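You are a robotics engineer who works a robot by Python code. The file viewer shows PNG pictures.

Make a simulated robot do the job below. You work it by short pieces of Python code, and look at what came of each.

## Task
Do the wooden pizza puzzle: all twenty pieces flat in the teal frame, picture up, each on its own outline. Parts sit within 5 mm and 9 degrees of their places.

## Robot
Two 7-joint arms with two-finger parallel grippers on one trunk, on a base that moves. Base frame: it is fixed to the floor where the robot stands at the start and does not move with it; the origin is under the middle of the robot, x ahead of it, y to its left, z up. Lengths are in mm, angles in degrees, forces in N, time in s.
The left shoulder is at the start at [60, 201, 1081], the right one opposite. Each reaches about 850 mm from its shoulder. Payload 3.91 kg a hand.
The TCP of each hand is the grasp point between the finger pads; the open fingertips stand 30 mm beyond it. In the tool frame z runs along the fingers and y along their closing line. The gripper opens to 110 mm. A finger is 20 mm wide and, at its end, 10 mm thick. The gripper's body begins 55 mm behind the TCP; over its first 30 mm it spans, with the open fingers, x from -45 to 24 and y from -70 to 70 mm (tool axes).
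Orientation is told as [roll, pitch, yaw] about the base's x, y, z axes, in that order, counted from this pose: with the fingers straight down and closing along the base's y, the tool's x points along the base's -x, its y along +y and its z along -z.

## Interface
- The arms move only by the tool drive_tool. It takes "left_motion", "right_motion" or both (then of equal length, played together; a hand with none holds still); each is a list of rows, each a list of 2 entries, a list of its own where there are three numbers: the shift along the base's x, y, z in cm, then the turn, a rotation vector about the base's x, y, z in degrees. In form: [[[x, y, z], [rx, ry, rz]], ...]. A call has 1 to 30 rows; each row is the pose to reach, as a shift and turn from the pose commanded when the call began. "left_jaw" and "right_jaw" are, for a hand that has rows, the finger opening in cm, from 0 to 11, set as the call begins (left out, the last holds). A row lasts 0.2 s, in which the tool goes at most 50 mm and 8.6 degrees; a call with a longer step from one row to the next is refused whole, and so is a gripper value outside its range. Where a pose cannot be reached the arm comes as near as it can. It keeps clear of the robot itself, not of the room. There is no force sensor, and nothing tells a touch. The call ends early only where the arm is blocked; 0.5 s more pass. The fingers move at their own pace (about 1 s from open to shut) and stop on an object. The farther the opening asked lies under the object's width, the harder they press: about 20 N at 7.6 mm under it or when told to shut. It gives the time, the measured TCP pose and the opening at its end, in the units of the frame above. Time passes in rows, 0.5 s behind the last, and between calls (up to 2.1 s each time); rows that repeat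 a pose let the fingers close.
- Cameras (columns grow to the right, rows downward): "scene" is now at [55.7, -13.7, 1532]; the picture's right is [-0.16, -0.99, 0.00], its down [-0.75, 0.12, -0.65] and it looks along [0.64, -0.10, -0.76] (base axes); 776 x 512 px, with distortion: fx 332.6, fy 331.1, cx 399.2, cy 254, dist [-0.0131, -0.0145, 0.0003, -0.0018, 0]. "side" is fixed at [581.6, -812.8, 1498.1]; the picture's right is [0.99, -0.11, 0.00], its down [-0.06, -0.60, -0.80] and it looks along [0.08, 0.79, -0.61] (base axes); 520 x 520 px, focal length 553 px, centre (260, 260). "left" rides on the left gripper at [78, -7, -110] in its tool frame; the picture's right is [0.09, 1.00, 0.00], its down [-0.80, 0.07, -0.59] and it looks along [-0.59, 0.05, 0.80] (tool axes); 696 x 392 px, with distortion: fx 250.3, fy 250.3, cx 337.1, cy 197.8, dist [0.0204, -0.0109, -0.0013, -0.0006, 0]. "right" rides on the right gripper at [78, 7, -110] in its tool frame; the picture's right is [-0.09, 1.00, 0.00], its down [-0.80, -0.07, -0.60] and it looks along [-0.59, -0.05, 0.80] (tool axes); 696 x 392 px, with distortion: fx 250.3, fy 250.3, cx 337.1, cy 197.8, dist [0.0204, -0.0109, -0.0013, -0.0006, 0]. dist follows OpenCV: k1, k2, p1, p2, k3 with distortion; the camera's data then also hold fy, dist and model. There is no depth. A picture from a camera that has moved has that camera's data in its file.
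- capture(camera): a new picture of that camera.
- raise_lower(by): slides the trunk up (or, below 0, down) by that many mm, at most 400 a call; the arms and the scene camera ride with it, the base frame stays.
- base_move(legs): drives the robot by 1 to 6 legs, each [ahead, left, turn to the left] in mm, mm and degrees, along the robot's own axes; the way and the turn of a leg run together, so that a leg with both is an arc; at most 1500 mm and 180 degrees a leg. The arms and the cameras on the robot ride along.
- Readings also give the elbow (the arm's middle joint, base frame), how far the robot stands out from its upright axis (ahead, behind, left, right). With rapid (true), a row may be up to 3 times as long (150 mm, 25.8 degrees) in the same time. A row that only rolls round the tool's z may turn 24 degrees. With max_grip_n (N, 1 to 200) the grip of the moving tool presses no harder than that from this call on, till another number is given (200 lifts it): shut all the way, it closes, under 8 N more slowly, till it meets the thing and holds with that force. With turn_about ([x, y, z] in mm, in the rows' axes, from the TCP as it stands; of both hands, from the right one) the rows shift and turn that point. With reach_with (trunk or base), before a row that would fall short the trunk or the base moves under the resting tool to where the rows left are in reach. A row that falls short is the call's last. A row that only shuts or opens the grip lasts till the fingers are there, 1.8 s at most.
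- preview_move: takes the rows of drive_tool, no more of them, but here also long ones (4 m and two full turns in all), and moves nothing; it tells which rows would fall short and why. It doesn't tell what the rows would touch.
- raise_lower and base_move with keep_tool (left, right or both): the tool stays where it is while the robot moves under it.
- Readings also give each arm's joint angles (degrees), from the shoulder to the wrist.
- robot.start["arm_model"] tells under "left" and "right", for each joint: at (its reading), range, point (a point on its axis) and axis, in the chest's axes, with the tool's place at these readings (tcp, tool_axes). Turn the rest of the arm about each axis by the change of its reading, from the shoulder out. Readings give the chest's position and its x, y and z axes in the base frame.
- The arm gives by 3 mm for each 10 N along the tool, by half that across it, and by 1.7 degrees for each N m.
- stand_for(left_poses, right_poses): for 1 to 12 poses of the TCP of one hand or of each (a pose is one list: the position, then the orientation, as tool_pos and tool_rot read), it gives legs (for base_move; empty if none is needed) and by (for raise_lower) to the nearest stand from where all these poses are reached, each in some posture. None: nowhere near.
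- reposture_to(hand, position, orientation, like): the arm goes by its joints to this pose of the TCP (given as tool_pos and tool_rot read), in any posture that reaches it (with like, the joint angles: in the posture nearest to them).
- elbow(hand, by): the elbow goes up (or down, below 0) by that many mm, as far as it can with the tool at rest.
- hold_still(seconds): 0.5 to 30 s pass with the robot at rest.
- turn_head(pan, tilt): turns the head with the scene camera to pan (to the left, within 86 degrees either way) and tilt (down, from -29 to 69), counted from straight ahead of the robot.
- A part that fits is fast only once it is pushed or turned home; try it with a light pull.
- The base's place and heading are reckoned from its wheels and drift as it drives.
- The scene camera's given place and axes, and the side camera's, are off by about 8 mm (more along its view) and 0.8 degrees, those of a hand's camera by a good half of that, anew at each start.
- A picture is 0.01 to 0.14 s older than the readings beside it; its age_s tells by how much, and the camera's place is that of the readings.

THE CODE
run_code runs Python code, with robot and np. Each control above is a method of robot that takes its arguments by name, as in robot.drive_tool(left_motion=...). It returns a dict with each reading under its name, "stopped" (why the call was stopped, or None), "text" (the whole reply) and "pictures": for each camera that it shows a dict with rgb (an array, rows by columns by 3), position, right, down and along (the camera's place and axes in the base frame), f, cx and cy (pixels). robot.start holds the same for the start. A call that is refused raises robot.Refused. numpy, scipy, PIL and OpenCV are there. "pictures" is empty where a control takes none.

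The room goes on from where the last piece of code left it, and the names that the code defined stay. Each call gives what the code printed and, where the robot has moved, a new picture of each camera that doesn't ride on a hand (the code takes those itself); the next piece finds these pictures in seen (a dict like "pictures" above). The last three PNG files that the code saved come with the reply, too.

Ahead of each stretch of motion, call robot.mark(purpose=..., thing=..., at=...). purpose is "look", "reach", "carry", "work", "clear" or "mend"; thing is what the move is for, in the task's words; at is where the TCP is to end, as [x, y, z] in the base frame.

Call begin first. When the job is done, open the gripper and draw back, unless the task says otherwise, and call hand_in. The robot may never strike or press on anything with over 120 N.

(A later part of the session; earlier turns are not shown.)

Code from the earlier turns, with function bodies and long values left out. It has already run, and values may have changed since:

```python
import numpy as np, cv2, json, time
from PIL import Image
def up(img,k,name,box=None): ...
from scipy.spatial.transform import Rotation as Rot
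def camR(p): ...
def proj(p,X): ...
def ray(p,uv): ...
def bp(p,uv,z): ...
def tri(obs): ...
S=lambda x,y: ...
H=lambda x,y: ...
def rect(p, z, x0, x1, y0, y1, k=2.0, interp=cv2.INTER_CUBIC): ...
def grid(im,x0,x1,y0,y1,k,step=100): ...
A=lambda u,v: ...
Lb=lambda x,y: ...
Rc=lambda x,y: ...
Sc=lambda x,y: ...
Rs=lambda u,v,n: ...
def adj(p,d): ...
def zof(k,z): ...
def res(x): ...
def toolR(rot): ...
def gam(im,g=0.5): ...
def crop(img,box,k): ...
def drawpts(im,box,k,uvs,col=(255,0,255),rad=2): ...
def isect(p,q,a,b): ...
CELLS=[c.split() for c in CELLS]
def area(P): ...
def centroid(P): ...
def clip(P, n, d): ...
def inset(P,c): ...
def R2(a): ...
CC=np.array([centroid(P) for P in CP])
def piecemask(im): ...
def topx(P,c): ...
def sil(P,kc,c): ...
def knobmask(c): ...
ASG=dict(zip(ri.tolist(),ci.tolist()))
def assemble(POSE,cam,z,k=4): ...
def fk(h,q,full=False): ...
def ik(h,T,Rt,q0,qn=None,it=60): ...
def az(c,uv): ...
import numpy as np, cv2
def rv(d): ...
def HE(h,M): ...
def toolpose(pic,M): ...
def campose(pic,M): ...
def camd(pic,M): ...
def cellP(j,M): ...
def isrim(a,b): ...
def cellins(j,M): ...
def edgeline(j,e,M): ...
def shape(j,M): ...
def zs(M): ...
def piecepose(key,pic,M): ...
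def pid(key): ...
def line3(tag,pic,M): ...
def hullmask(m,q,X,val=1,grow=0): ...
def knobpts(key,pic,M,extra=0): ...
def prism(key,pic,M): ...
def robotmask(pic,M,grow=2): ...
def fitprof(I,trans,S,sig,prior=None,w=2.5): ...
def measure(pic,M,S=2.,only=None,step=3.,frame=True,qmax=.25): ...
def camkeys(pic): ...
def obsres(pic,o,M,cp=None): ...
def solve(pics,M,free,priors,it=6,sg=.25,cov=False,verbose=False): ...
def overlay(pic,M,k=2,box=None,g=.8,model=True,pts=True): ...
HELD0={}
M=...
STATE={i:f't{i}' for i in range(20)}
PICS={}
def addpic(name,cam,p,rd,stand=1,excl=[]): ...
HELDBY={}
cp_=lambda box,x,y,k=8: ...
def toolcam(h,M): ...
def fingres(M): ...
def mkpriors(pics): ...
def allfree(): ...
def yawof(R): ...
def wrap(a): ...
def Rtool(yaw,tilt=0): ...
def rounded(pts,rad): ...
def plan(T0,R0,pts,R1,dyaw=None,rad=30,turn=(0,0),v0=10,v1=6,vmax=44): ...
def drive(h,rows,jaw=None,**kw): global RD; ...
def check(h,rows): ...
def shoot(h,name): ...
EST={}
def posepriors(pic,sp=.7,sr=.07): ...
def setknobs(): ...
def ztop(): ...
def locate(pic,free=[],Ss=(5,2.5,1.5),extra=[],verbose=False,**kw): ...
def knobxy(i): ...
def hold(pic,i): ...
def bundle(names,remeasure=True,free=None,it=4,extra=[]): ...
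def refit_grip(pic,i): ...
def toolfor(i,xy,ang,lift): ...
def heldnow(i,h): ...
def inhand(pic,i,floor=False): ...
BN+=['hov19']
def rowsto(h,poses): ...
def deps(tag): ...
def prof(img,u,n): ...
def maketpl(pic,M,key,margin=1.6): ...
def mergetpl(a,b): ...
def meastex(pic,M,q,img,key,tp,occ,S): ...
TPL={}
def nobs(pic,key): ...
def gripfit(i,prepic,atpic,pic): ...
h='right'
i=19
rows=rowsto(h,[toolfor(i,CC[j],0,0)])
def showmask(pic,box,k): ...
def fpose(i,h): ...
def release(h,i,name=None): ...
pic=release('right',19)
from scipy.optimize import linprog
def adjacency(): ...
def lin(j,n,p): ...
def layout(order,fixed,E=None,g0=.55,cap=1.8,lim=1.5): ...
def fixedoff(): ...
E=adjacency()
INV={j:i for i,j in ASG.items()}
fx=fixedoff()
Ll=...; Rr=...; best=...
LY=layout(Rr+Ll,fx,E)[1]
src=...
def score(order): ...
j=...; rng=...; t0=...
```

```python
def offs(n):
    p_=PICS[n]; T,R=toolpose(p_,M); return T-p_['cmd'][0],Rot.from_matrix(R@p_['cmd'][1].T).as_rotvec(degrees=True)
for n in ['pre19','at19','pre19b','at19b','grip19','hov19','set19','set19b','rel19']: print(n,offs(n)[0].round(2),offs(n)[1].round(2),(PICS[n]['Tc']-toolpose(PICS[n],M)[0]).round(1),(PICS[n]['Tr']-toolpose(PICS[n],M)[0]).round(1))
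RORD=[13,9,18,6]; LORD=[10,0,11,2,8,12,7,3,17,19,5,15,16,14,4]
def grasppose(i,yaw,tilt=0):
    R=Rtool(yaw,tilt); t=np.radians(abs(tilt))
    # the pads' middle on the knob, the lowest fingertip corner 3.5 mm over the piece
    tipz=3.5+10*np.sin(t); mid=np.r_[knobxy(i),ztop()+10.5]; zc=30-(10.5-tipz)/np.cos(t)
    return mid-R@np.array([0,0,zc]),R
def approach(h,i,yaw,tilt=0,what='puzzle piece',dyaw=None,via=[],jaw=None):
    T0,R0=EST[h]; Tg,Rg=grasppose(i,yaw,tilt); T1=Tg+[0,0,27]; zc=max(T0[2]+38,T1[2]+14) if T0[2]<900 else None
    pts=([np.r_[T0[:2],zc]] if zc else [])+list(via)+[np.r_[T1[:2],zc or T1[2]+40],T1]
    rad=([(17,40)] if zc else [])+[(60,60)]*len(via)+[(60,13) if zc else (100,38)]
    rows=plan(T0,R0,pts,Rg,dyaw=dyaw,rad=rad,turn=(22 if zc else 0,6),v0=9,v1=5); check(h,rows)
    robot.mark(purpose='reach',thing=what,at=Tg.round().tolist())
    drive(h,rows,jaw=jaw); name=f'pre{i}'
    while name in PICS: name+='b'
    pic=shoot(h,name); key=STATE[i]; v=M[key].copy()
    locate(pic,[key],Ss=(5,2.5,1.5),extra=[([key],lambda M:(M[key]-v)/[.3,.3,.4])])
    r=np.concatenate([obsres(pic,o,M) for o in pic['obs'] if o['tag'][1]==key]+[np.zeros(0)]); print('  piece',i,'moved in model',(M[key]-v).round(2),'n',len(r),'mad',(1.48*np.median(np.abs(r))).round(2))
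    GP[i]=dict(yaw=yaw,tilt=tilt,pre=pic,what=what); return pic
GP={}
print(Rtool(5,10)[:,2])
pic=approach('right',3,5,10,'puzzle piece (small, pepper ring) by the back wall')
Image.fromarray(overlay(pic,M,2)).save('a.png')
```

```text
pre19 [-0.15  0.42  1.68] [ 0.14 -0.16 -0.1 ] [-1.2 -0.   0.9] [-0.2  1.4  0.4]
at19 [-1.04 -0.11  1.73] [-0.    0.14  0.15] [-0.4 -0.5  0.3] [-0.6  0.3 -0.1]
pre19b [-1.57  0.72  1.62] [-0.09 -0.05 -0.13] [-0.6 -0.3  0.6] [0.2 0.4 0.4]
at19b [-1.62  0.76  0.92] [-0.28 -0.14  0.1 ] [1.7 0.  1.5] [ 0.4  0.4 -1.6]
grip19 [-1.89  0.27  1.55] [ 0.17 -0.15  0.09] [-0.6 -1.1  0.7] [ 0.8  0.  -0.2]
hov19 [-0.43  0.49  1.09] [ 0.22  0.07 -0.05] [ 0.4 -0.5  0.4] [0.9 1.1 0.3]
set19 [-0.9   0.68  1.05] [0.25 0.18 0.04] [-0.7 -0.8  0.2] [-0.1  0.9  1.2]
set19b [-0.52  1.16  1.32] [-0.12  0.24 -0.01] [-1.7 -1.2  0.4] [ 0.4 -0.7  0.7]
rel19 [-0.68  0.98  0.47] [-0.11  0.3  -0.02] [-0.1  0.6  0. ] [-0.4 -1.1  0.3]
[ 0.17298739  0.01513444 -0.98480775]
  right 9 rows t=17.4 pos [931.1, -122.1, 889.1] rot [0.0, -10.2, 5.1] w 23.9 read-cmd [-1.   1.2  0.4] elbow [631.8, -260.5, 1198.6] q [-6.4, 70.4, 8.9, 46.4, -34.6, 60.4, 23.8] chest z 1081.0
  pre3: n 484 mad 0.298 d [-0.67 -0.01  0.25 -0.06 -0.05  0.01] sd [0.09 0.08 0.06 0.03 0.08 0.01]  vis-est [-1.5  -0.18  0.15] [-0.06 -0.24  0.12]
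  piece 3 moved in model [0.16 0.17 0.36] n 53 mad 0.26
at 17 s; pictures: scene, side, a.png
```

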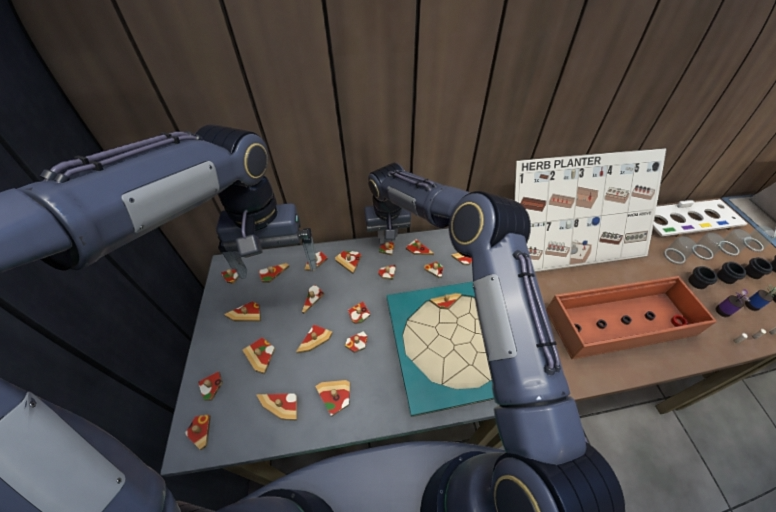

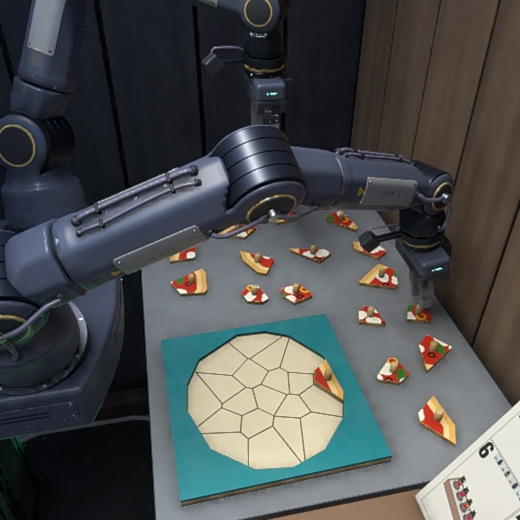

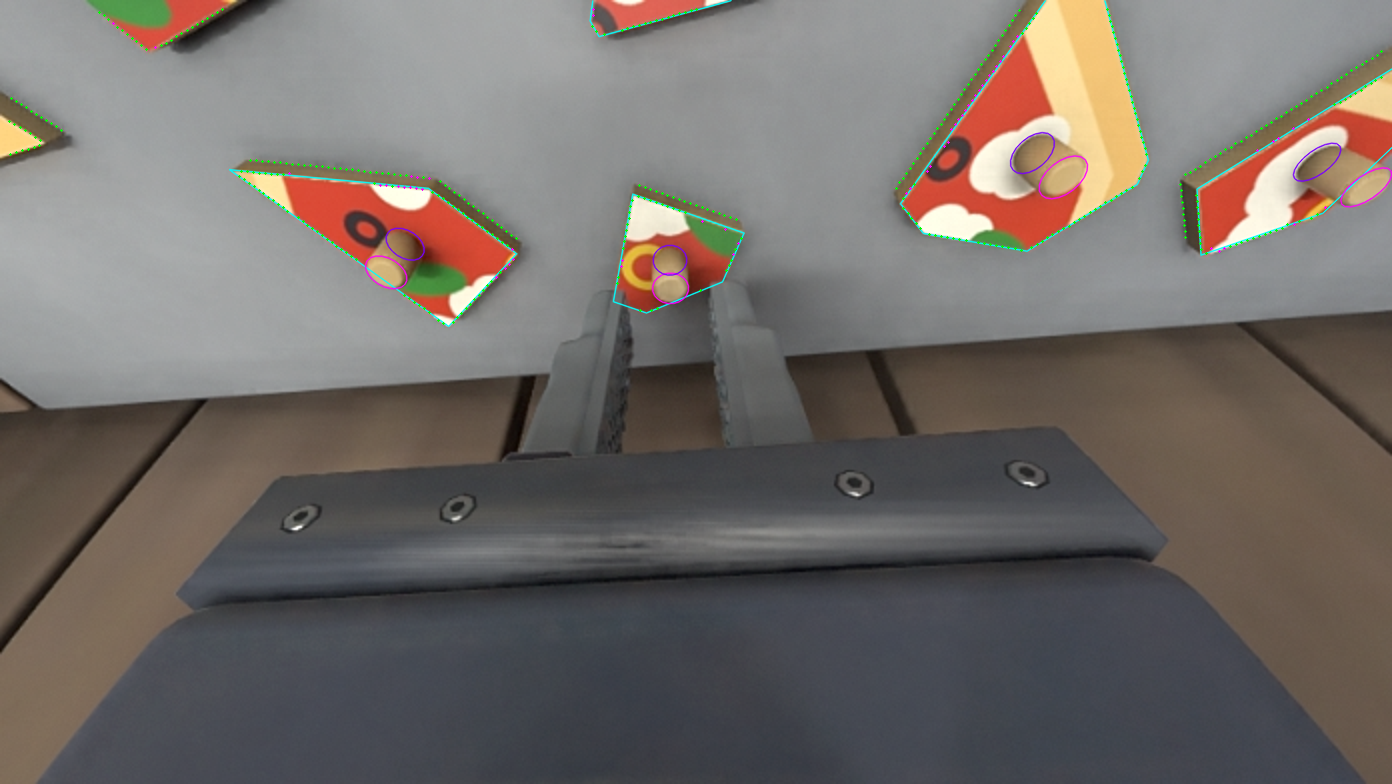

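```python
src=src.replace("            pri=None; w_=2.5\n","            pri=None; w_=2.5; wf=1.\n").replace("                tr=[0.]\n                if tag[0] in 'QW':","                tr=[0.]\n                if tag[0]=='P' and t2>.15: wf=.15 if t2>=3.2 else .4\n                if tag[0] in 'QW':").replace("pts.append(u+f[0]*n); wt.append(1/(1+f[1]/.08))","pts.append(u+f[0]*n); wt.append(wf/(1+f[1]/.08))"); exec(src)
def uniq(n):
    while n in PICS: n+='b'
    return n
def grasp(h,i):
    g=GP[i]; Tg,Rg=grasppose(i,g['yaw'],g['tilt'])
    rows=plan(*EST[h],[Tg+[0,0,17],Tg],Rg,rad=8,turn=(0,12),v0=5,v1=3,vmax=14)
    drive(h,rows); pic=shoot(h,uniq(f'at{i}')); key=STATE[i]; v=M[key].copy()
    locate(pic,[key],Ss=(4,2,1.5),extra=[([key],lambda M:(M[key]-v)/[.15,.15,.2])])
    r=np.concatenate([obsres(pic,o,M) for o in pic['obs'] if o['tag'][1]==key]+[np.zeros(0)]); T,R=EST[h]; kt=(np.r_[knobxy(i),ztop()+10.5]-T)@R
    print('  knob in tool',kt.round(2),'n',len(r),'good',(np.abs(r)<.6).sum()); g['at']=pic
    if (np.abs(r)<.6).sum()<20 or np.abs(kt[:2]).max()>2.5: Image.fromarray(overlay(pic,M,2)).save('a.png'); raise RuntimeError('piece not as expected')
    r=drive(h,[[[0,0,0],[0,0,0]]],jaw=3); g['grip']=shoot(h,uniq(f'grip{i}'))
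    if not 9.5<r[h+'_grip_width']<12.5: raise RuntimeError('odd grip width')
def refine(h,i):
    g=GP[i]
    for n in (g['pre']['name'],g['at']['name']):
        if n not in BN: BN.append(n)
    key=[k for k in g['at']['keys'] if pid(k)==i][0]; v=M[key].copy()
    for rep in range(2):
        for n in (g['pre']['name'],g['at']['name']): PICS[n]['obs']=measure(PICS[n],M,S=1.5)
        sd=bundle(BN,remeasure=False,it=3,quiet=True)
    print('  table pose change',(M[key]-v).round(2),'sd',sd[key].round(2),'z',M['z'].round(2),'ins',M['ins'].round(2),'he',M['he_'+h].round(2))
    gripfit(i,g['pre'],g['at'],g['grip'])
def bundle(names,remeasure=True,it=4,quiet=False):
    pl=[PICS[n] for n in names]
    if remeasure:
        for p_ in pl: p_['obs']=measure(p_,M,S=1.5)
    used={k for p_ in pl for k in p_['keys'] if k[0]=='t'}
    fr=[k for k in M if k in('z','ins','wo','fing','base0') or k[:3]=='he_' or k[:2]=='v_' or (k[:2]=='d_' and k[2:] in names) or k in used]
    sv=[p_['obs'] for p_ in pl]
    for p_ in pl: p_['obs']=[o for o in p_['obs'] if o['tag'][0] not in 'PQT' or (o['tag'][1][0]=='t' and o['tag'][0]!='T')]
    sd=solve(pl,M,fr,mkpriors(pl),it=it,cov=True,verbose=not quiet)
    for p_,o in zip(pl,sv): p_['obs']=o
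    if not quiet:
        for k in ['z','ins','wo','he_left','he_right','fing']: print(k,M[k].round(2),sd[k].round(2))
    setknobs(); return sd
t0=time.time(); BN+=['pre3']; bundle(BN); print(time.time()-t0); EST['right']=toolpose(PICS['pre3'],M)
grasp('right',3); refine('right',3)
Image.fromarray(np.vstack([overlay(GP[3][n],M,7,(245,105,435,205),g=.7) for n in('at','grip')])).save('b.png')
```

```text
n 8615 mad px 0.119 last step 0.035
z [819.61   7.75   9.13  14.8 ] [0.66 0.05 0.1  0.09]
ins [0.56 1.04] [0.03 0.07]
wo [1.17] [0.05]
he_left [-0.45 -2.65  6.11 -0.19 -0.13  0.17] [0.33 0.24 0.56 0.05 0.06 0.08]
he_right [-7.09 -0.43  2.17 -0.3   0.04 -0.34] [0.27 0.16 0.56 0.03 0.04 0.07]
fing [ 9.61  0.91 29.98] [0.11 0.15 0.3 ]
22.253973484039307
  right 3 rows t=18.5 pos [933.0, -122.9, 863.3] rot [-0.1, -10.2, 5.2] w 23.9 read-cmd [-0.7  0.   1.8] elbow [636.8, -259.7, 1182.3] q [-5.3, 73.1, 9.8, 45.6, -36.5, 58.6, 24.4] chest z 1080.4
  at3: n 494 mad 0.202 d [-0.69  0.84 -0.64  0.07 -0.1   0.02] sd [0.06 0.06 0.06 0.03 0.07 0.02]  vis-est [ 0.27 -0.16  0.86] [-0.02 -0.32  0.18]
  knob in tool [ 0.53  0.22 25.46] n 43 good 42
  right 1 rows t=19.2 pos [933.3, -121.5, 863.4] rot [-0.1, -10.2, 5.2] w 11.0 read-cmd [-0.4  1.4  1.9] elbow [637.3, -258.0, 1179.5] q [-5.3, 73.2, 9.9, 45.4, -36.4, 58.8, 24.4] chest z 1080.4
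  table pose change [-0.04 -0.19 -0.04] sd [0.4  0.42 0.34] z [819.7    7.77   9.13  14.81] ins [0.56 1.05] he [-7.05 -0.37  2.1  -0.3   0.04 -0.31]
  grip3: n 447 mad 0.187 d [-0.56  0.47 -0.72  0.    0.   -0.01] sd [0.06 0.06 0.05 0.02 0.07 0.02]  vis-est [0.34 0.57 0.07] [-0.08  0.13 -0.02]
  grip3: n 539 mad 0.170 d [-0.56  0.47 -0.72  0.01  0.   -0.01] sd [0.06 0.06 0.05 0.02 0.07 0.02]  vis-est [0.34 0.57 0.07] [-0.08  0.13 -0.02]
  held [2.580e+00 1.400e-01 3.571e+01 1.000e-02 1.000e-02 1.000e-01] change [-0.    0.64 -0.    0.01  0.01  0.1 ] sd [0.07 0.09 0.12 0.22 0.21 0.27] n 89
  template 104 48 knob in tool [ 2.6   0.13 35.71]
at 19 s; pictures: scene, side, b.png
```

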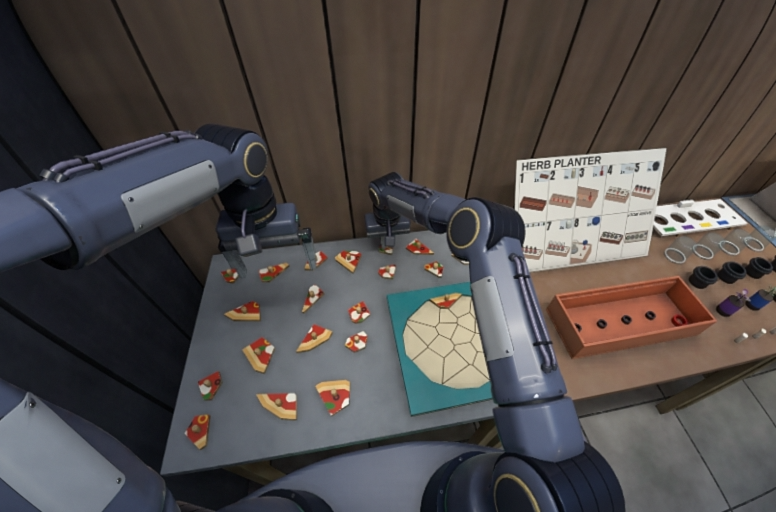

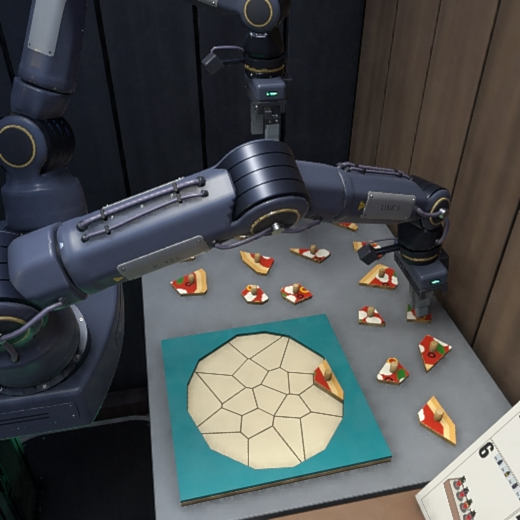

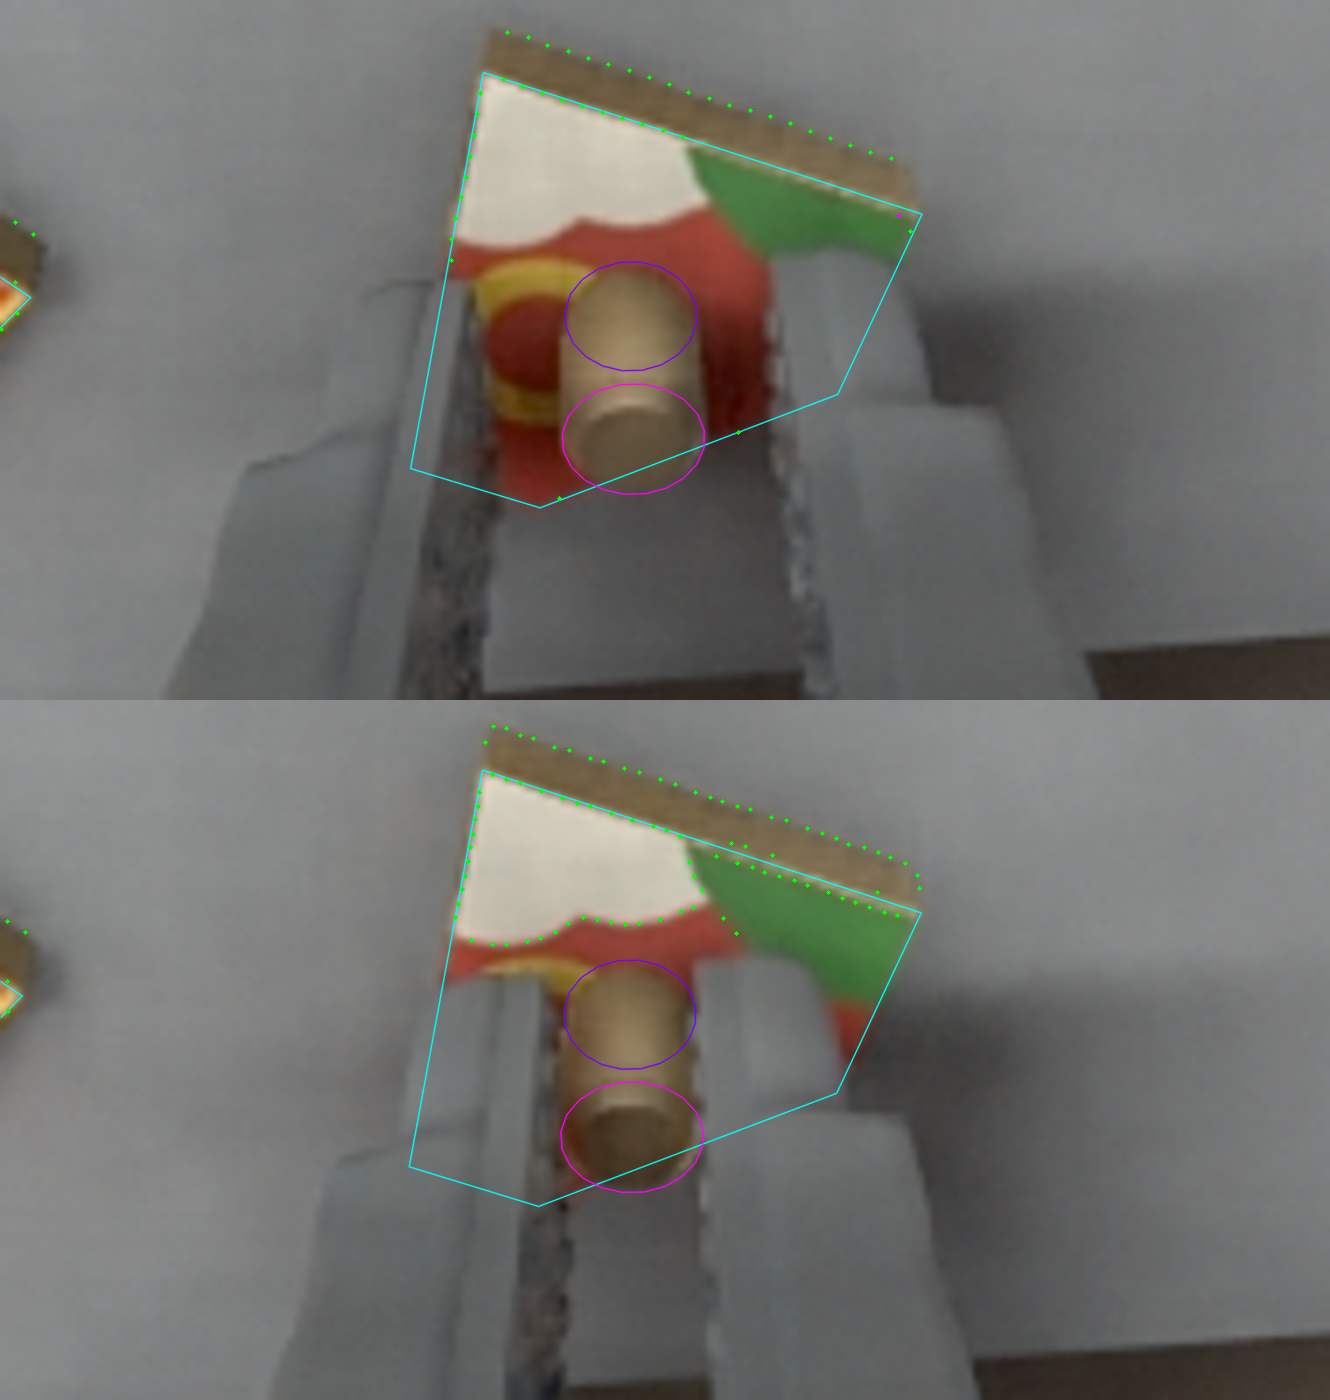

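```python
def todo(): return [j for j in RORD+LORD if STATE[INV[j]][0]!='f']
def carry(h,i,dyaw=None,via=[]):
    j=ASG[i]; od=[j]+[k for k in todo() if k!=j]; ent,fin,t=layout(od,fixedoff())[1][j]; g=GP[i]; g.update(ent=ent,fin=fin,play=t); print('  entry',ent.round(2),'final',fin.round(2),'play',round(t,2))
    T0,R0=EST[h]; T1,R1=toolfor(i,CC[j]+ent[:2],ent[2],11.3); zc=T0[2]+54
    if dyaw is None: dyaw=wrap(yawof(R1)-yawof(R0))
    rows=plan(T0,R0,[np.r_[T0[:2],zc]]+[np.r_[v,zc] for v in via]+[np.r_[T1[:2],zc],T1],R1,dyaw=dyaw,rad=[(20,35)]+[(80,80)]*len(via)+[(26,11)],turn=(28,22),v0=6,v1=3); check(h,rows)
    robot.mark(purpose='carry',thing=g['what']+', to its outline',at=(T1-[0,0,11.3]).round().tolist())
    drive(h,rows); pic=shoot(h,uniq(f'hov{i}')); g['hov']=pic; e,a=inhand(pic,i); return pic
def gaps(i,off):
    j=ASG[i]; fx=fixedoff(); out={}
    for jj,k,nv,p in adjacency():
        if jj==j and (k<0 or (k in fx and k!=j)): out[k]=min(out.get(k,9),round(float(1-lin(j,nv,p)@off+(lin(k,nv,p)@fx[k] if k>=0 else 0)),2))
    return out
def setdown(h,i):
    j=ASG[i]; g=GP[i]; ent,fin=g['ent'],g['fin']; at=lambda o,l:toolfor(i,CC[j]+o[:2],o[2],l)
    drive(h,rowsto(h,[at(ent,9.5),at(ent,7),at(ent,4),at((ent+fin)/2,1.5),at(fin,-.1)]))
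    pic=shoot(h,uniq(f'set{i}')); g['set']=pic; e,a=inhand(pic,i); print('  wanted',fin.round(2),'gaps',gaps(i,np.r_[e[:2],a[2]])); return e,a
def view(pic,name='a.png'):
    Image.fromarray(np.vstack([overlay(pic,M,2,(0,0,696,270)),crop(gam(pic['p']['rgb'],.8),(222,70,454,225),6)])).save(name)
pic=carry('right',3); view(pic)
```

```text
entry [-0.63  0.38 -0.  ] final [ 0.63  0.38 -0.  ] play 1.8
  right 14 rows t=22.3 pos [698.8, -251.1, 882.9] rot [-0.3, -10.0, -77.3] w 11.0 read-cmd [-0.7  0.6  0.9] elbow [525.8, -281.3, 1343.7] q [-19.2, 41.2, -18.6, 108.8, -30.8, 37.0, 112.9] chest z 1080.2
  hov3: n 1030 mad 0.126 d [-0.81  0.06  0.12 -0.05 -0.05  0.02] sd [0.03 0.04 0.02 0.02 0.01 0.01]  vis-est [-0.51 -0.96 -0.14] [ 0.07  0.15 -0.24]
  in hand change [ 0.05 -0.06  0.   -0.01  0.    0.22] sd [0.08 0.14 0.1  0.2  0.2  0.49] n 20 | off its place [-1.32 -0.5  11.15] [ 0.08  0.1  -0.45]
at 22 s; pictures: scene, side, a.png
```

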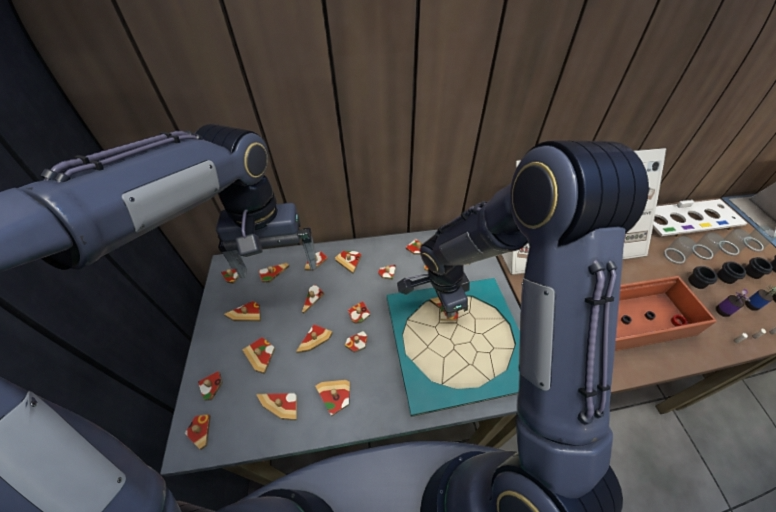

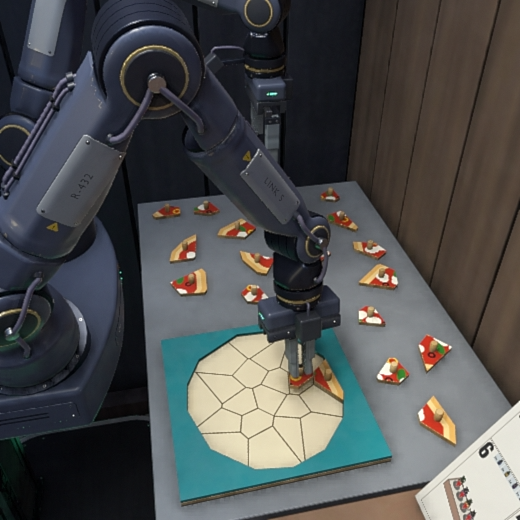

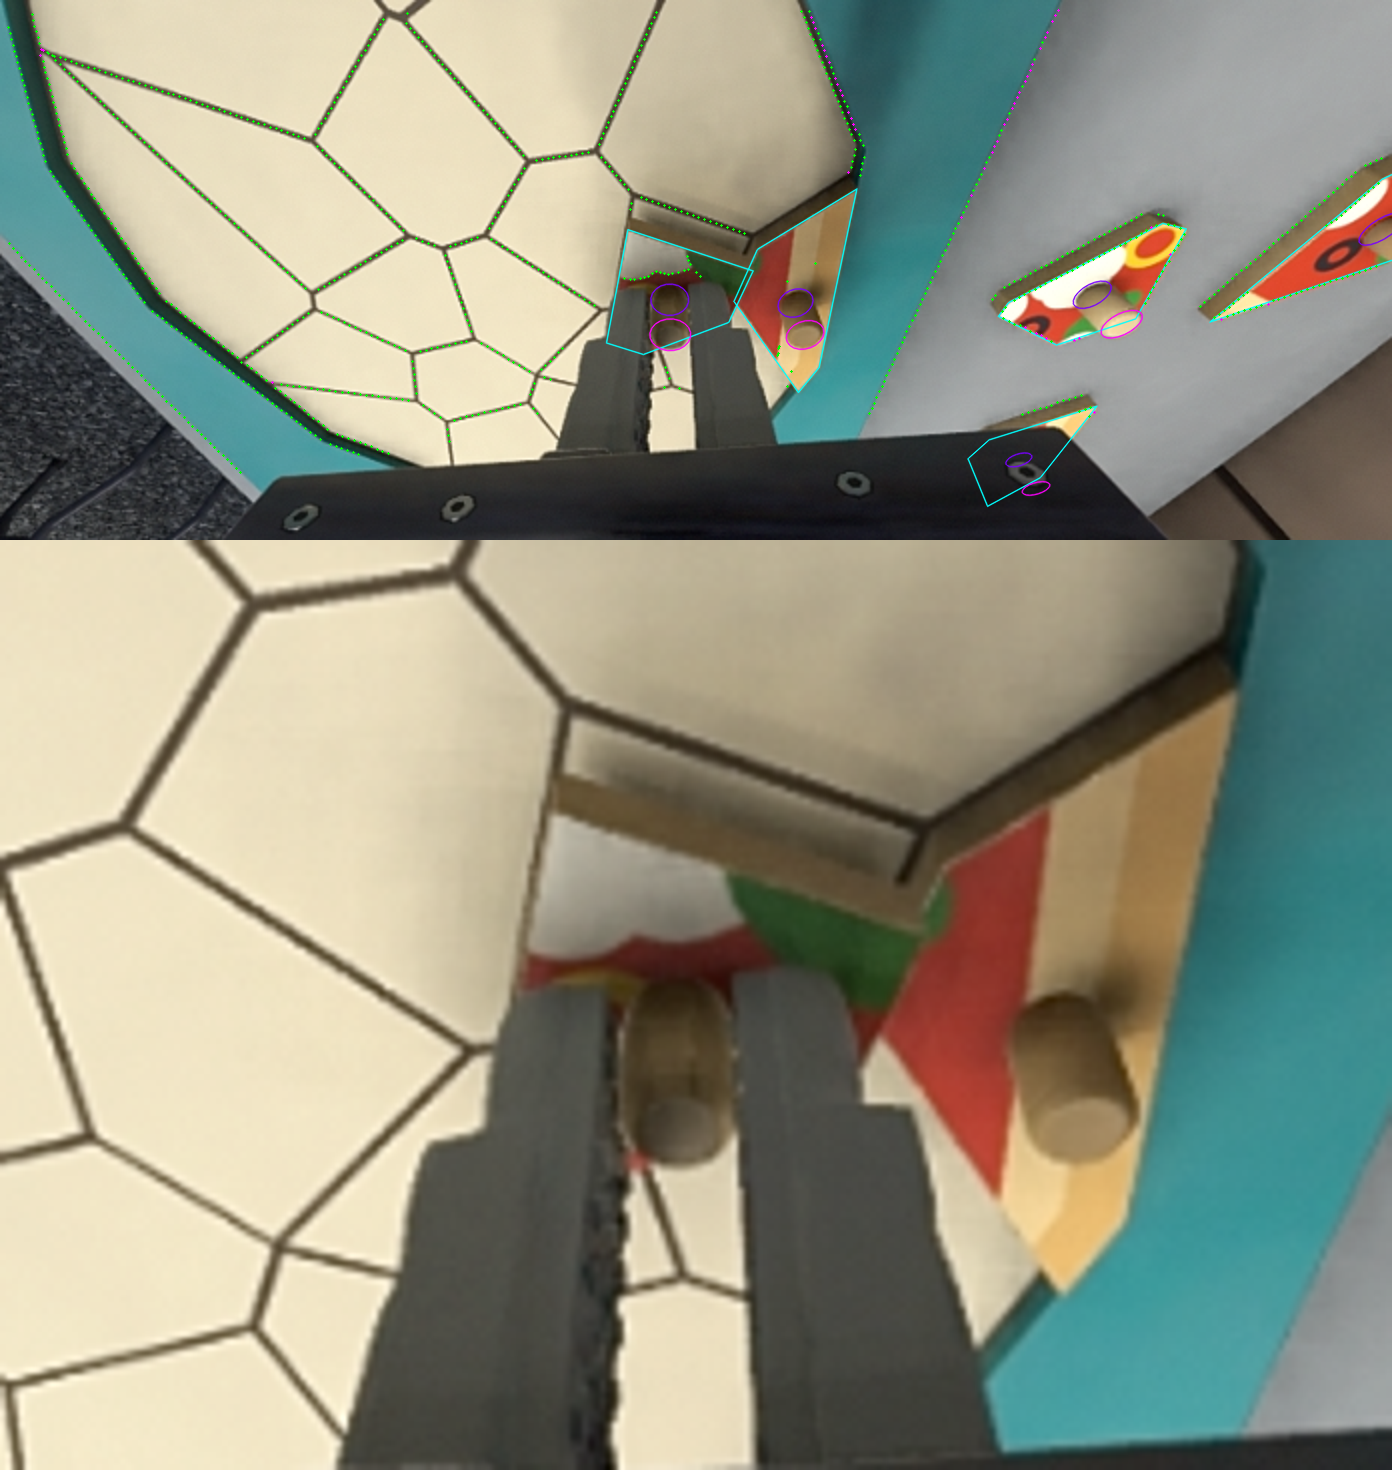

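```python
def inhand(pic,i):
    old=STATE[i]; key=old+'_'; M[key]=M[old].copy(); HELD0[key]=HELD0[old]; HELDBY[key]=HELDBY[old]; STATE[i]=key
    pic['keys']=[key if pid(k)==i else k for k in pic['keys']]; v=M[key].copy()
    sd=locate(pic,[key],Ss=(4,2,1.5),extra=[([key],lambda M:(M[key]-v)/[.6,.6,.1,.2,.2,1.5])]); ch=M[key]-v; s_=sd[key]
    slip=np.abs(ch[:2]).max()>.25 or abs(ch[5])>max(.35,1.2*s_[5])
    if not slip: M[key]=v.copy()
    e,a=heldnow(i,pic['cam']); print('  in hand change',ch.round(2),'sd',s_.round(2),'n',nobs(pic,key),'SLIP' if slip else 'kept','| off its place',e.round(2),a.round(2)); return e,a
def addframe(pic,i):
    """put a hover picture into the global fit, then measure the held piece again"""
    g=GP[i]; BN.append(pic['name']); bundle(BN,remeasure=False,it=3,quiet=True); gripfit(i,g['pre'],g['at'],g['grip']); return inhand(pic,i)
addframe(PICS['hov3'],3)
e,a=setdown('right',3); view(GP[3]['set'])
```

```text
grip3: n 452 mad 0.194 d [-0.39  0.53 -0.77  0.01 -0.01 -0.01] sd [0.06 0.06 0.05 0.03 0.07 0.02]  vis-est [0.5  0.63 0.02] [-0.08  0.12 -0.02]
  grip3: n 541 mad 0.179 d [-0.39  0.53 -0.77  0.01 -0.01 -0.01] sd [0.06 0.06 0.05 0.03 0.07 0.02]  vis-est [0.5  0.64 0.02] [-0.08  0.12 -0.02]
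  held [ 2.550e+00 -0.000e+00  3.581e+01  1.000e-02  1.000e-02  1.000e-01] change [-0.01  0.64 -0.    0.01  0.01  0.1 ] sd [0.07 0.09 0.12 0.22 0.21 0.27] n 89
  template 104 48 knob in tool [ 2.54  0.12 35.81]
  hov3: n 1029 mad 0.082 d [-0.68  0.1   0.11 -0.03 -0.04  0.02] sd [0.03 0.04 0.02 0.02 0.01 0.01]  vis-est [-0.38 -0.92 -0.14] [ 0.1   0.15 -0.24]
  in hand change [ 0.05 -0.06  0.   -0.01  0.    0.26] sd [0.08 0.14 0.1  0.2  0.2  0.53] n 20 kept | off its place [-1.25 -0.55 11.21] [ 0.12  0.15 -0.23]
  right 5 rows t=23.6 pos [700.9, -251.1, 871.7] rot [-0.2, -10.0, -77.3] w 11.0 read-cmd [-0.3 -0.4  1. ] elbow [533.0, -275.7, 1340.0] q [-18.7, 43.2, -18.8, 108.1, -30.9, 35.5, 113.1] chest z 1080.2
  set3: n 954 mad 0.084 d [-0.18  0.11  0.1  -0.    0.01  0.06] sd [0.02 0.03 0.02 0.03 0.01 0.01]  vis-est [ 1.12 -0.51 -0.18] [ 0.15  0.1  -0.18]
  in hand change [ 0.04 -0.07  0.   -0.01  0.    0.27] sd [0.08 0.14 0.1  0.2  0.2  0.53] n 20 kept | off its place [ 1.67 -0.03 -0.29] [ 0.15  0.1  -0.18]
  wanted [ 0.63  0.38 -0.  ] gaps {1: -0.6}
at 24 s; pictures: scene, side, a.png
```

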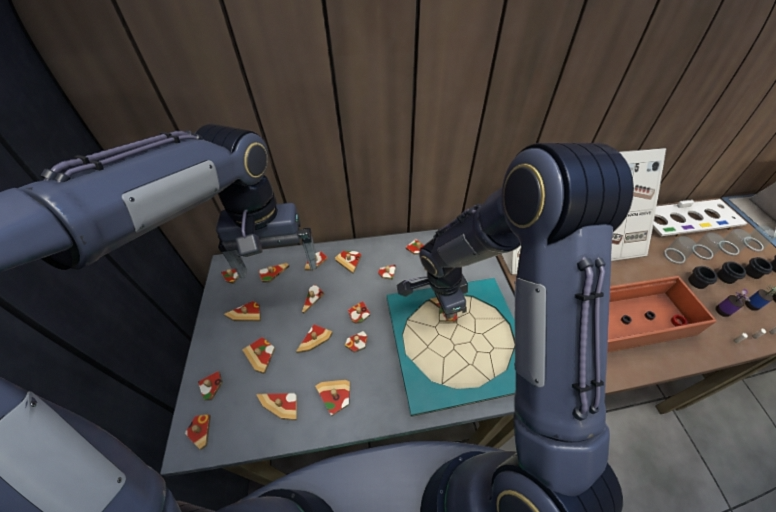

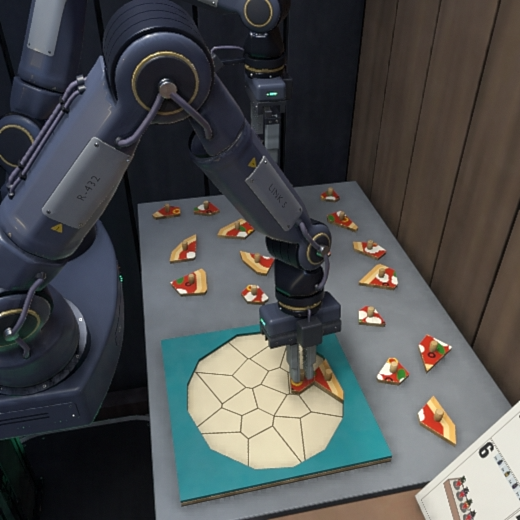

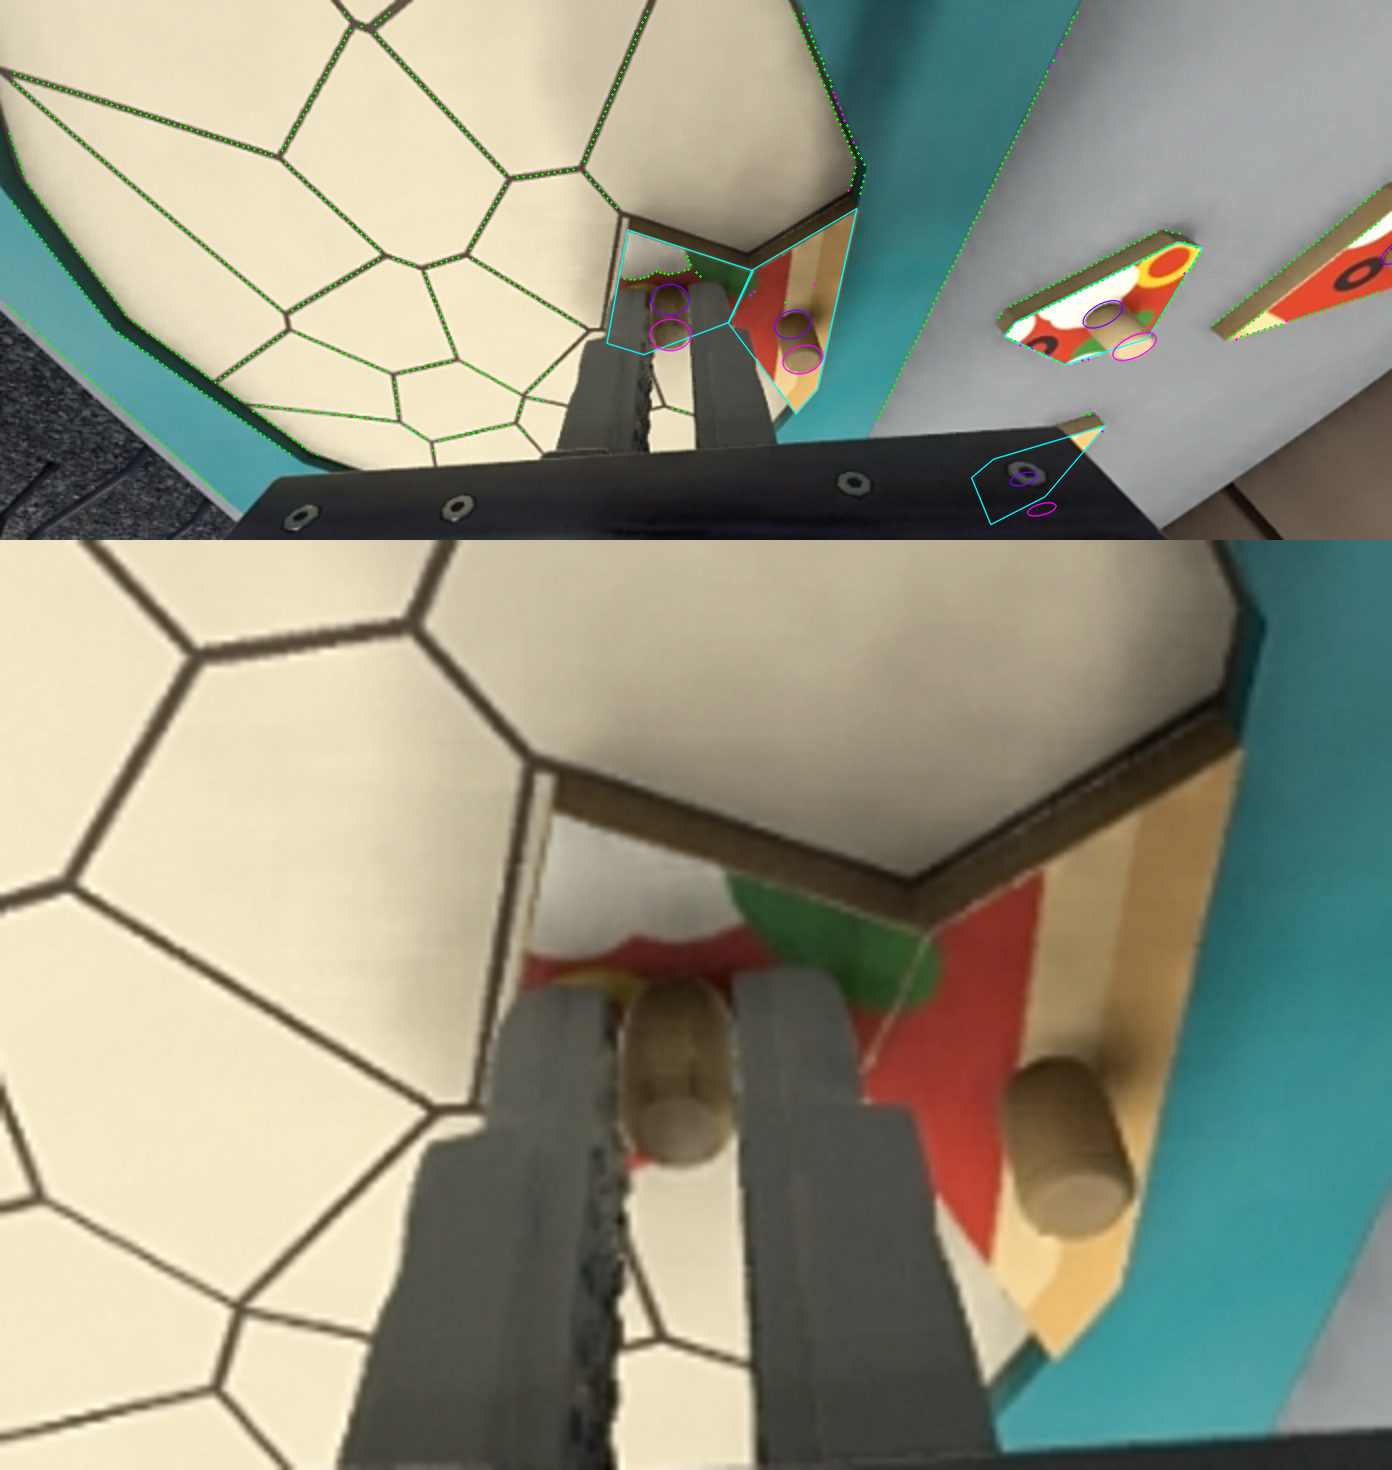

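```python
for n in ['hov19','set19','set19b','rel19','pre3','at3','grip3','hov3','set3']: print(n,offs(n)[0].round(2),offs(n)[1].round(2),PICS[n]['q'])
t1,t2,t3=maketpl(PICS['pre19'],M,'t19'),maketpl(PICS['pre19b'],M,'t19_b'),maketpl(PICS['at19b'],M,'t19_b'); print(len(t1),len(t2),len(t3))
TPL[19]=mergetpl(mergetpl(t3,t2),t1); print(len(TPL[19]))
def showtpl(pic,key,tp,k=7):
    T,R=piecepose(key,pic,M); q=camd(pic,M); uv=proj(q,T+tp[:,:2]@R[:,:2].T); c=proj(q,T).astype(int); box=(max(c[0]-70,0),max(c[1]-50,0),max(c[0]-70,0)+140,max(c[1]-50,0)+100)
    im=crop(gam(pic['p']['rgb'],.8),box,k).copy(); drawpts(im,box,k,uv,(0,0,255),2); return im
Image.fromarray(showtpl(PICS['pre19'],'t19',TPL[19],9)).save('a.png')
pic=PICS['set3']; o=measure(pic,M,S=3,only=['f19'],frame=False); print([len(x['x']) for x in o])
```

```text
hov19 [-0.25  0.21  1.09] [ 0.21  0.06 -0.06] [13.0, 43.2, 15.7, 97.9, -42.9, 48.2, -11.7]
set19 [-0.9   0.68  1.05] [0.25 0.18 0.04] [14.0, 44.7, 16.4, 98.3, -45.0, 47.3, -11.2]
set19b [-0.52  1.16  1.32] [-0.12  0.24 -0.01] [13.5, 44.9, 16.0, 97.9, -44.9, 47.7, -10.1]
rel19 [-0.68  0.98  0.47] [-0.11  0.3  -0.02] [13.5, 44.9, 15.9, 97.9, -44.9, 47.6, -10.1]
pre3 [-1.59  0.63  0.6 ] [0.05 0.12 0.12] [-6.4, 70.4, 8.9, 46.4, -34.6, 60.4, 23.8]
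at3 [-1.28  0.46  1.44] [ 0.03 -0.15  0.3 ] [-5.3, 73.1, 9.8, 45.6, -36.5, 58.6, 24.4]
grip3 [-1.14  1.22  1.48] [-0.02 -0.09  0.28] [-5.3, 73.2, 9.9, 45.4, -36.4, 58.8, 24.4]
hov3 [-1.69  0.24  1.39] [0.02 0.16 0.04] [-19.2, 41.2, -18.6, 108.8, -30.8, 37.0, 112.9]
set3 [-0.57 -0.27  1.21] [ 0.17  0.26 -0.14] [-18.7, 43.2, -18.8, 108.1, -30.9, 35.5, 113.1]
25 19 15
29
[15]
at 24 s; pictures: a.png
```

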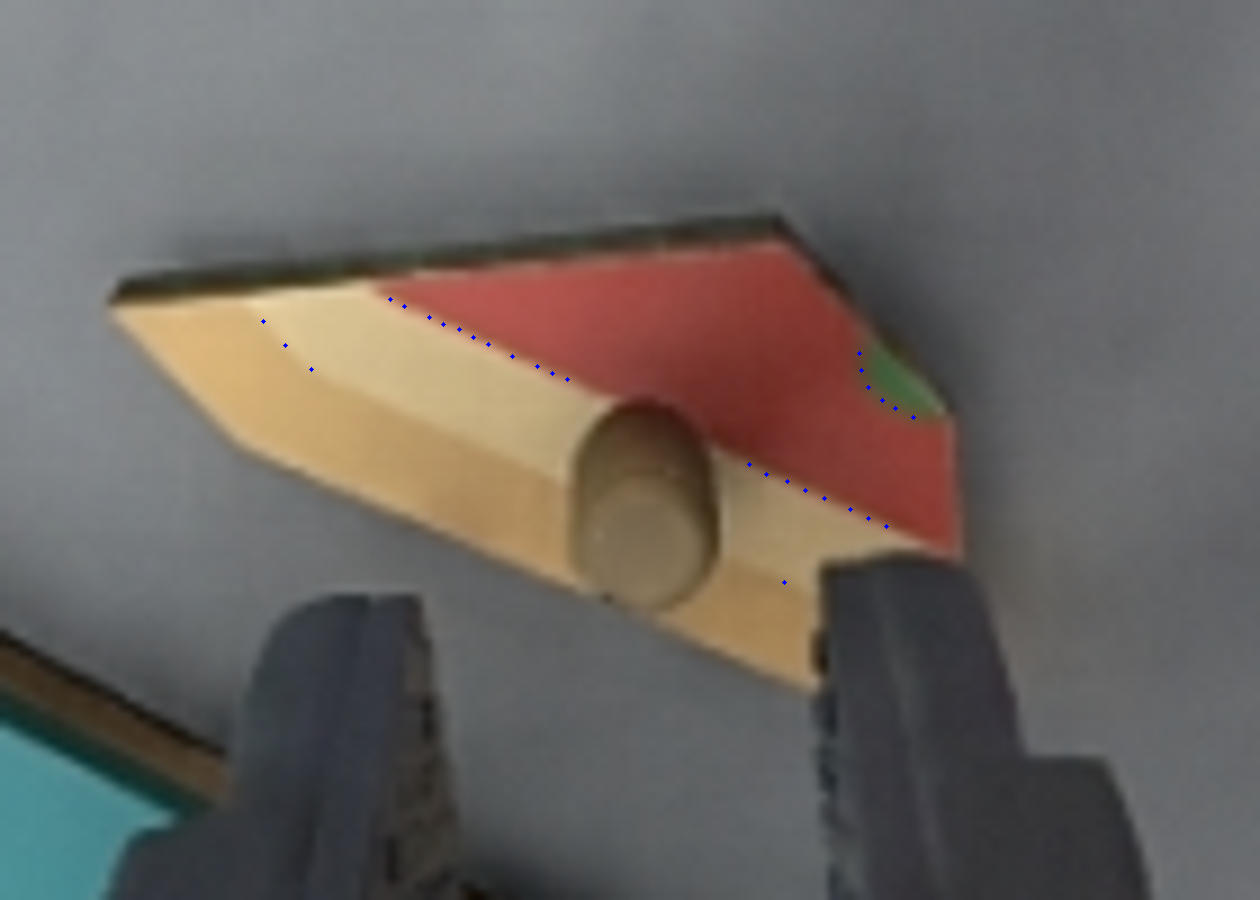

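```python
src=src.replace("def maketpl(pic,M,key,margin=1.6):","def maketpl(pic,M,key,margin=1.6,chroma=.1):").replace("<.1+.12*abs(dc.mean())","<chroma+.12*abs(dc.mean())").replace("(mag>7)","(mag>5)")
src=src.replace("""            if k[0]!='t': continue
        others=np.zeros_like(base)
        if k[0]=='f':
            for k2 in keys:
                if k2!=k and k2[0]=='f': hullmask(others,q,pr[k2][0][:len(pr[k2][1])])
        def gapf(x,u,nv,tr,pri,others=others,k=k):
            return tr,pri,2.5
        if k[0]=='f': gapf=make_gapf(k,pic,M,q,pr)
""","""            if k[0]=='h': continue
        if k[0]=='f':
            others=np.zeros_like(base)
            for k2 in keys:
                if k2!=k and k2[0]=='f': others|=pm[k2]
            occ|=others
            for i,e in enumerate(ids):
                a,b=X[i],X[(i+1)%n]; o=np.cross(b-a,R[:,2]); o/=np.linalg.norm(o)+1e-9
                def gapf(x,u,nv,tr,pri,isr=(ASG[pid(k)],e) in RIMOF):
                    t2=(proj(q,x-R[:,2]*Z['th'])-u)@nv
                    if t2<(-6.5 if isr else -3.2): return [0.],None,2.
                    if t2>3.5 and not isr: return [0.],None,2.
                    return None,None,None
                run(('P',k,e),a,b,occ,-R[:,2]*Z['th'],None,outward=o,gapf=gapf)
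            continue
""").replace("outward=o,gapf=(lambda *aa,o=o:gapf(*aa,o)) if k[0]=='f' else None)","outward=o)").replace("wt.append(wf/(1+f[1]/.08))","wt.append(wf/(1+f[1]/.08)*(.6 if tag[0]=='P' and tag[1][0]=='f' else 1))")
exec(src); open('vis.py','w').write(src)
TPL[19]=mergetpl(mergetpl(maketpl(PICS['pre19b'],M,'t19_b',chroma=.04),maketpl(PICS['pre19'],M,'t19',chroma=.04)),maketpl(PICS['at19b'],M,'t19_b')); print(len(TPL[19]))
def gripfit(i,prepic,atpic,pic):
    tk=[k for k in atpic['keys'] if pid(k)==i][0]
    pic['tpl']={i:maketpl(atpic,M,tk,-1)}; TPL[i]=mergetpl(maketpl(atpic,M,tk),maketpl(prepic,M,tk,chroma=.04))
    STATE[i]=tk; pic['keys']=[tk if pid(k)==i else k for k in pic['keys']]
    others=[k for k in pic['keys'] if k!=tk]; locate(pic,Ss=(3,1.5),only=others,say=False)
    key=hold(pic,i); TPL[i]=mergetpl(TPL[i],maketpl(pic,M,key)); p=M[key]
    print('  template',len(pic['tpl'][i]),len(TPL[i]),'knob in tool',(p[:3]+(rv(p[3:6])@HELD0[key])[:,:2]@M[f'k{i}']).round(2)); return key
def locate(pic,free=[],Ss=(5,2.5,1.5),extra=[],say=True,**kw):
    for S_ in Ss:
        pic['obs']=measure(pic,M,S=S_,**kw); sd=solve([pic],M,['d_'+pic['name']]+free,posepriors(pic,1.0,.1)+extra,it=5,cov=True)
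    r=np.concatenate([obsres(pic,o,M) for o in pic['obs']]+[np.zeros(0)])
    if say: print(f"  {pic['name']}: n {len(r)} mad {1.48*np.median(np.abs(r)):.3f} sd {sd['d_'+pic['name']][:3].round(2)} vis-est {(toolpose(pic,M)[0]-pic['est'][0]).round(2)} {Rot.from_matrix(toolpose(pic,M)[1]@pic['est'][1].T).as_rotvec(degrees=True).round(2)} vis-cmd {offs(pic['name'])[0].round(2)} {offs(pic['name'])[1].round(2)}")
    EST[pic['cam']]=toolpose(pic,M); return sd
def neighbours(j): return sorted({k for jj,k,_,_ in adjacency() if jj==j and k>=0})
def track(pic,loose=[],say=True):
    """follow the pieces that lie in the frame"""
    fk_=[k for k in pic['keys'] if k[0]=='f' and STATE[pid(k)]==k]; old={k:M[k].copy() for k in fk_}
    ex=[([k],lambda M,k=k:(M[k]-old[k])/(np.array([.6,.6,.8]) if ASG[pid(k)] in loose else np.array([.1,.1,.15]))) for k in fk_]
    sd=locate(pic,fk_,Ss=(2.5,1.5,1.5) if loose else (1.5,),extra=ex,say=False,only=[k for k in pic['keys'] if k[0]!='t'])
    for k in fk_:
        d=M[k]-old[k]
        if say and (np.abs(d[:2]).max()>.12 or abs(d[2])>.25): print('   placed',pid(k),'cell',ASG[pid(k)],'moved',d.round(2),'sd',sd[k].round(2),'n',nobs(pic,k),'now',(M[k]-np.r_[CC[ASG[pid(k)]],0]).round(2))
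track(PICS['hov3'],[1]); print(fixedoff()); track(PICS['set3'],[1]); print(fixedoff())
e,a=heldnow(3,'right'); print(e,a,gaps(3,np.r_[e[:2],a[2]]))
def rest(i,off):
    fx=fixedoff(); fx[ASG[i]]=off; od=[k for k in todo() if k!=ASG[i]]
    if not od: return 0,[]
    L=layout(od,fx)[1]; return round(float(sum(np.exp(-(max(v[2],0)/.55)**2/2) for v in L.values())),2),[(j,round(float(v[2]),2)) for j,v in L.items() if v[2]<1.6]
print(rest(3,np.r_[e[:2],a[2]])); print(rest(3,np.r_[.6,.3,0]))
Image.fromarray(overlay(PICS['set3'],M,7,(280,80,460,220))).save('a.png')
```

```text
41
{1: array([0.17731761, 0.12459192, 0.03901452])}
   placed 19 cell 1 moved [ 0.29 -0.   -0.22] sd [0.08 0.18 0.21] n 39 now [ 0.47  0.12 -0.18]
{1: array([ 0.47062612,  0.12037295, -0.18464416])}
[ 1.6867894  -0.01602018 -0.27834795] [ 0.15120792  0.10458858 -0.17488355] {1: -0.23}
(0.51, [(8, 1.18), (7, 1.22), (19, 1.18), (5, 1.18), (14, 1.4), (4, 1.52)])
(0.49, [(8, 1.18), (7, 1.22), (19, 1.18), (5, 1.18), (14, 1.51), (4, 1.53)])
at 24 s; pictures: a.png
```

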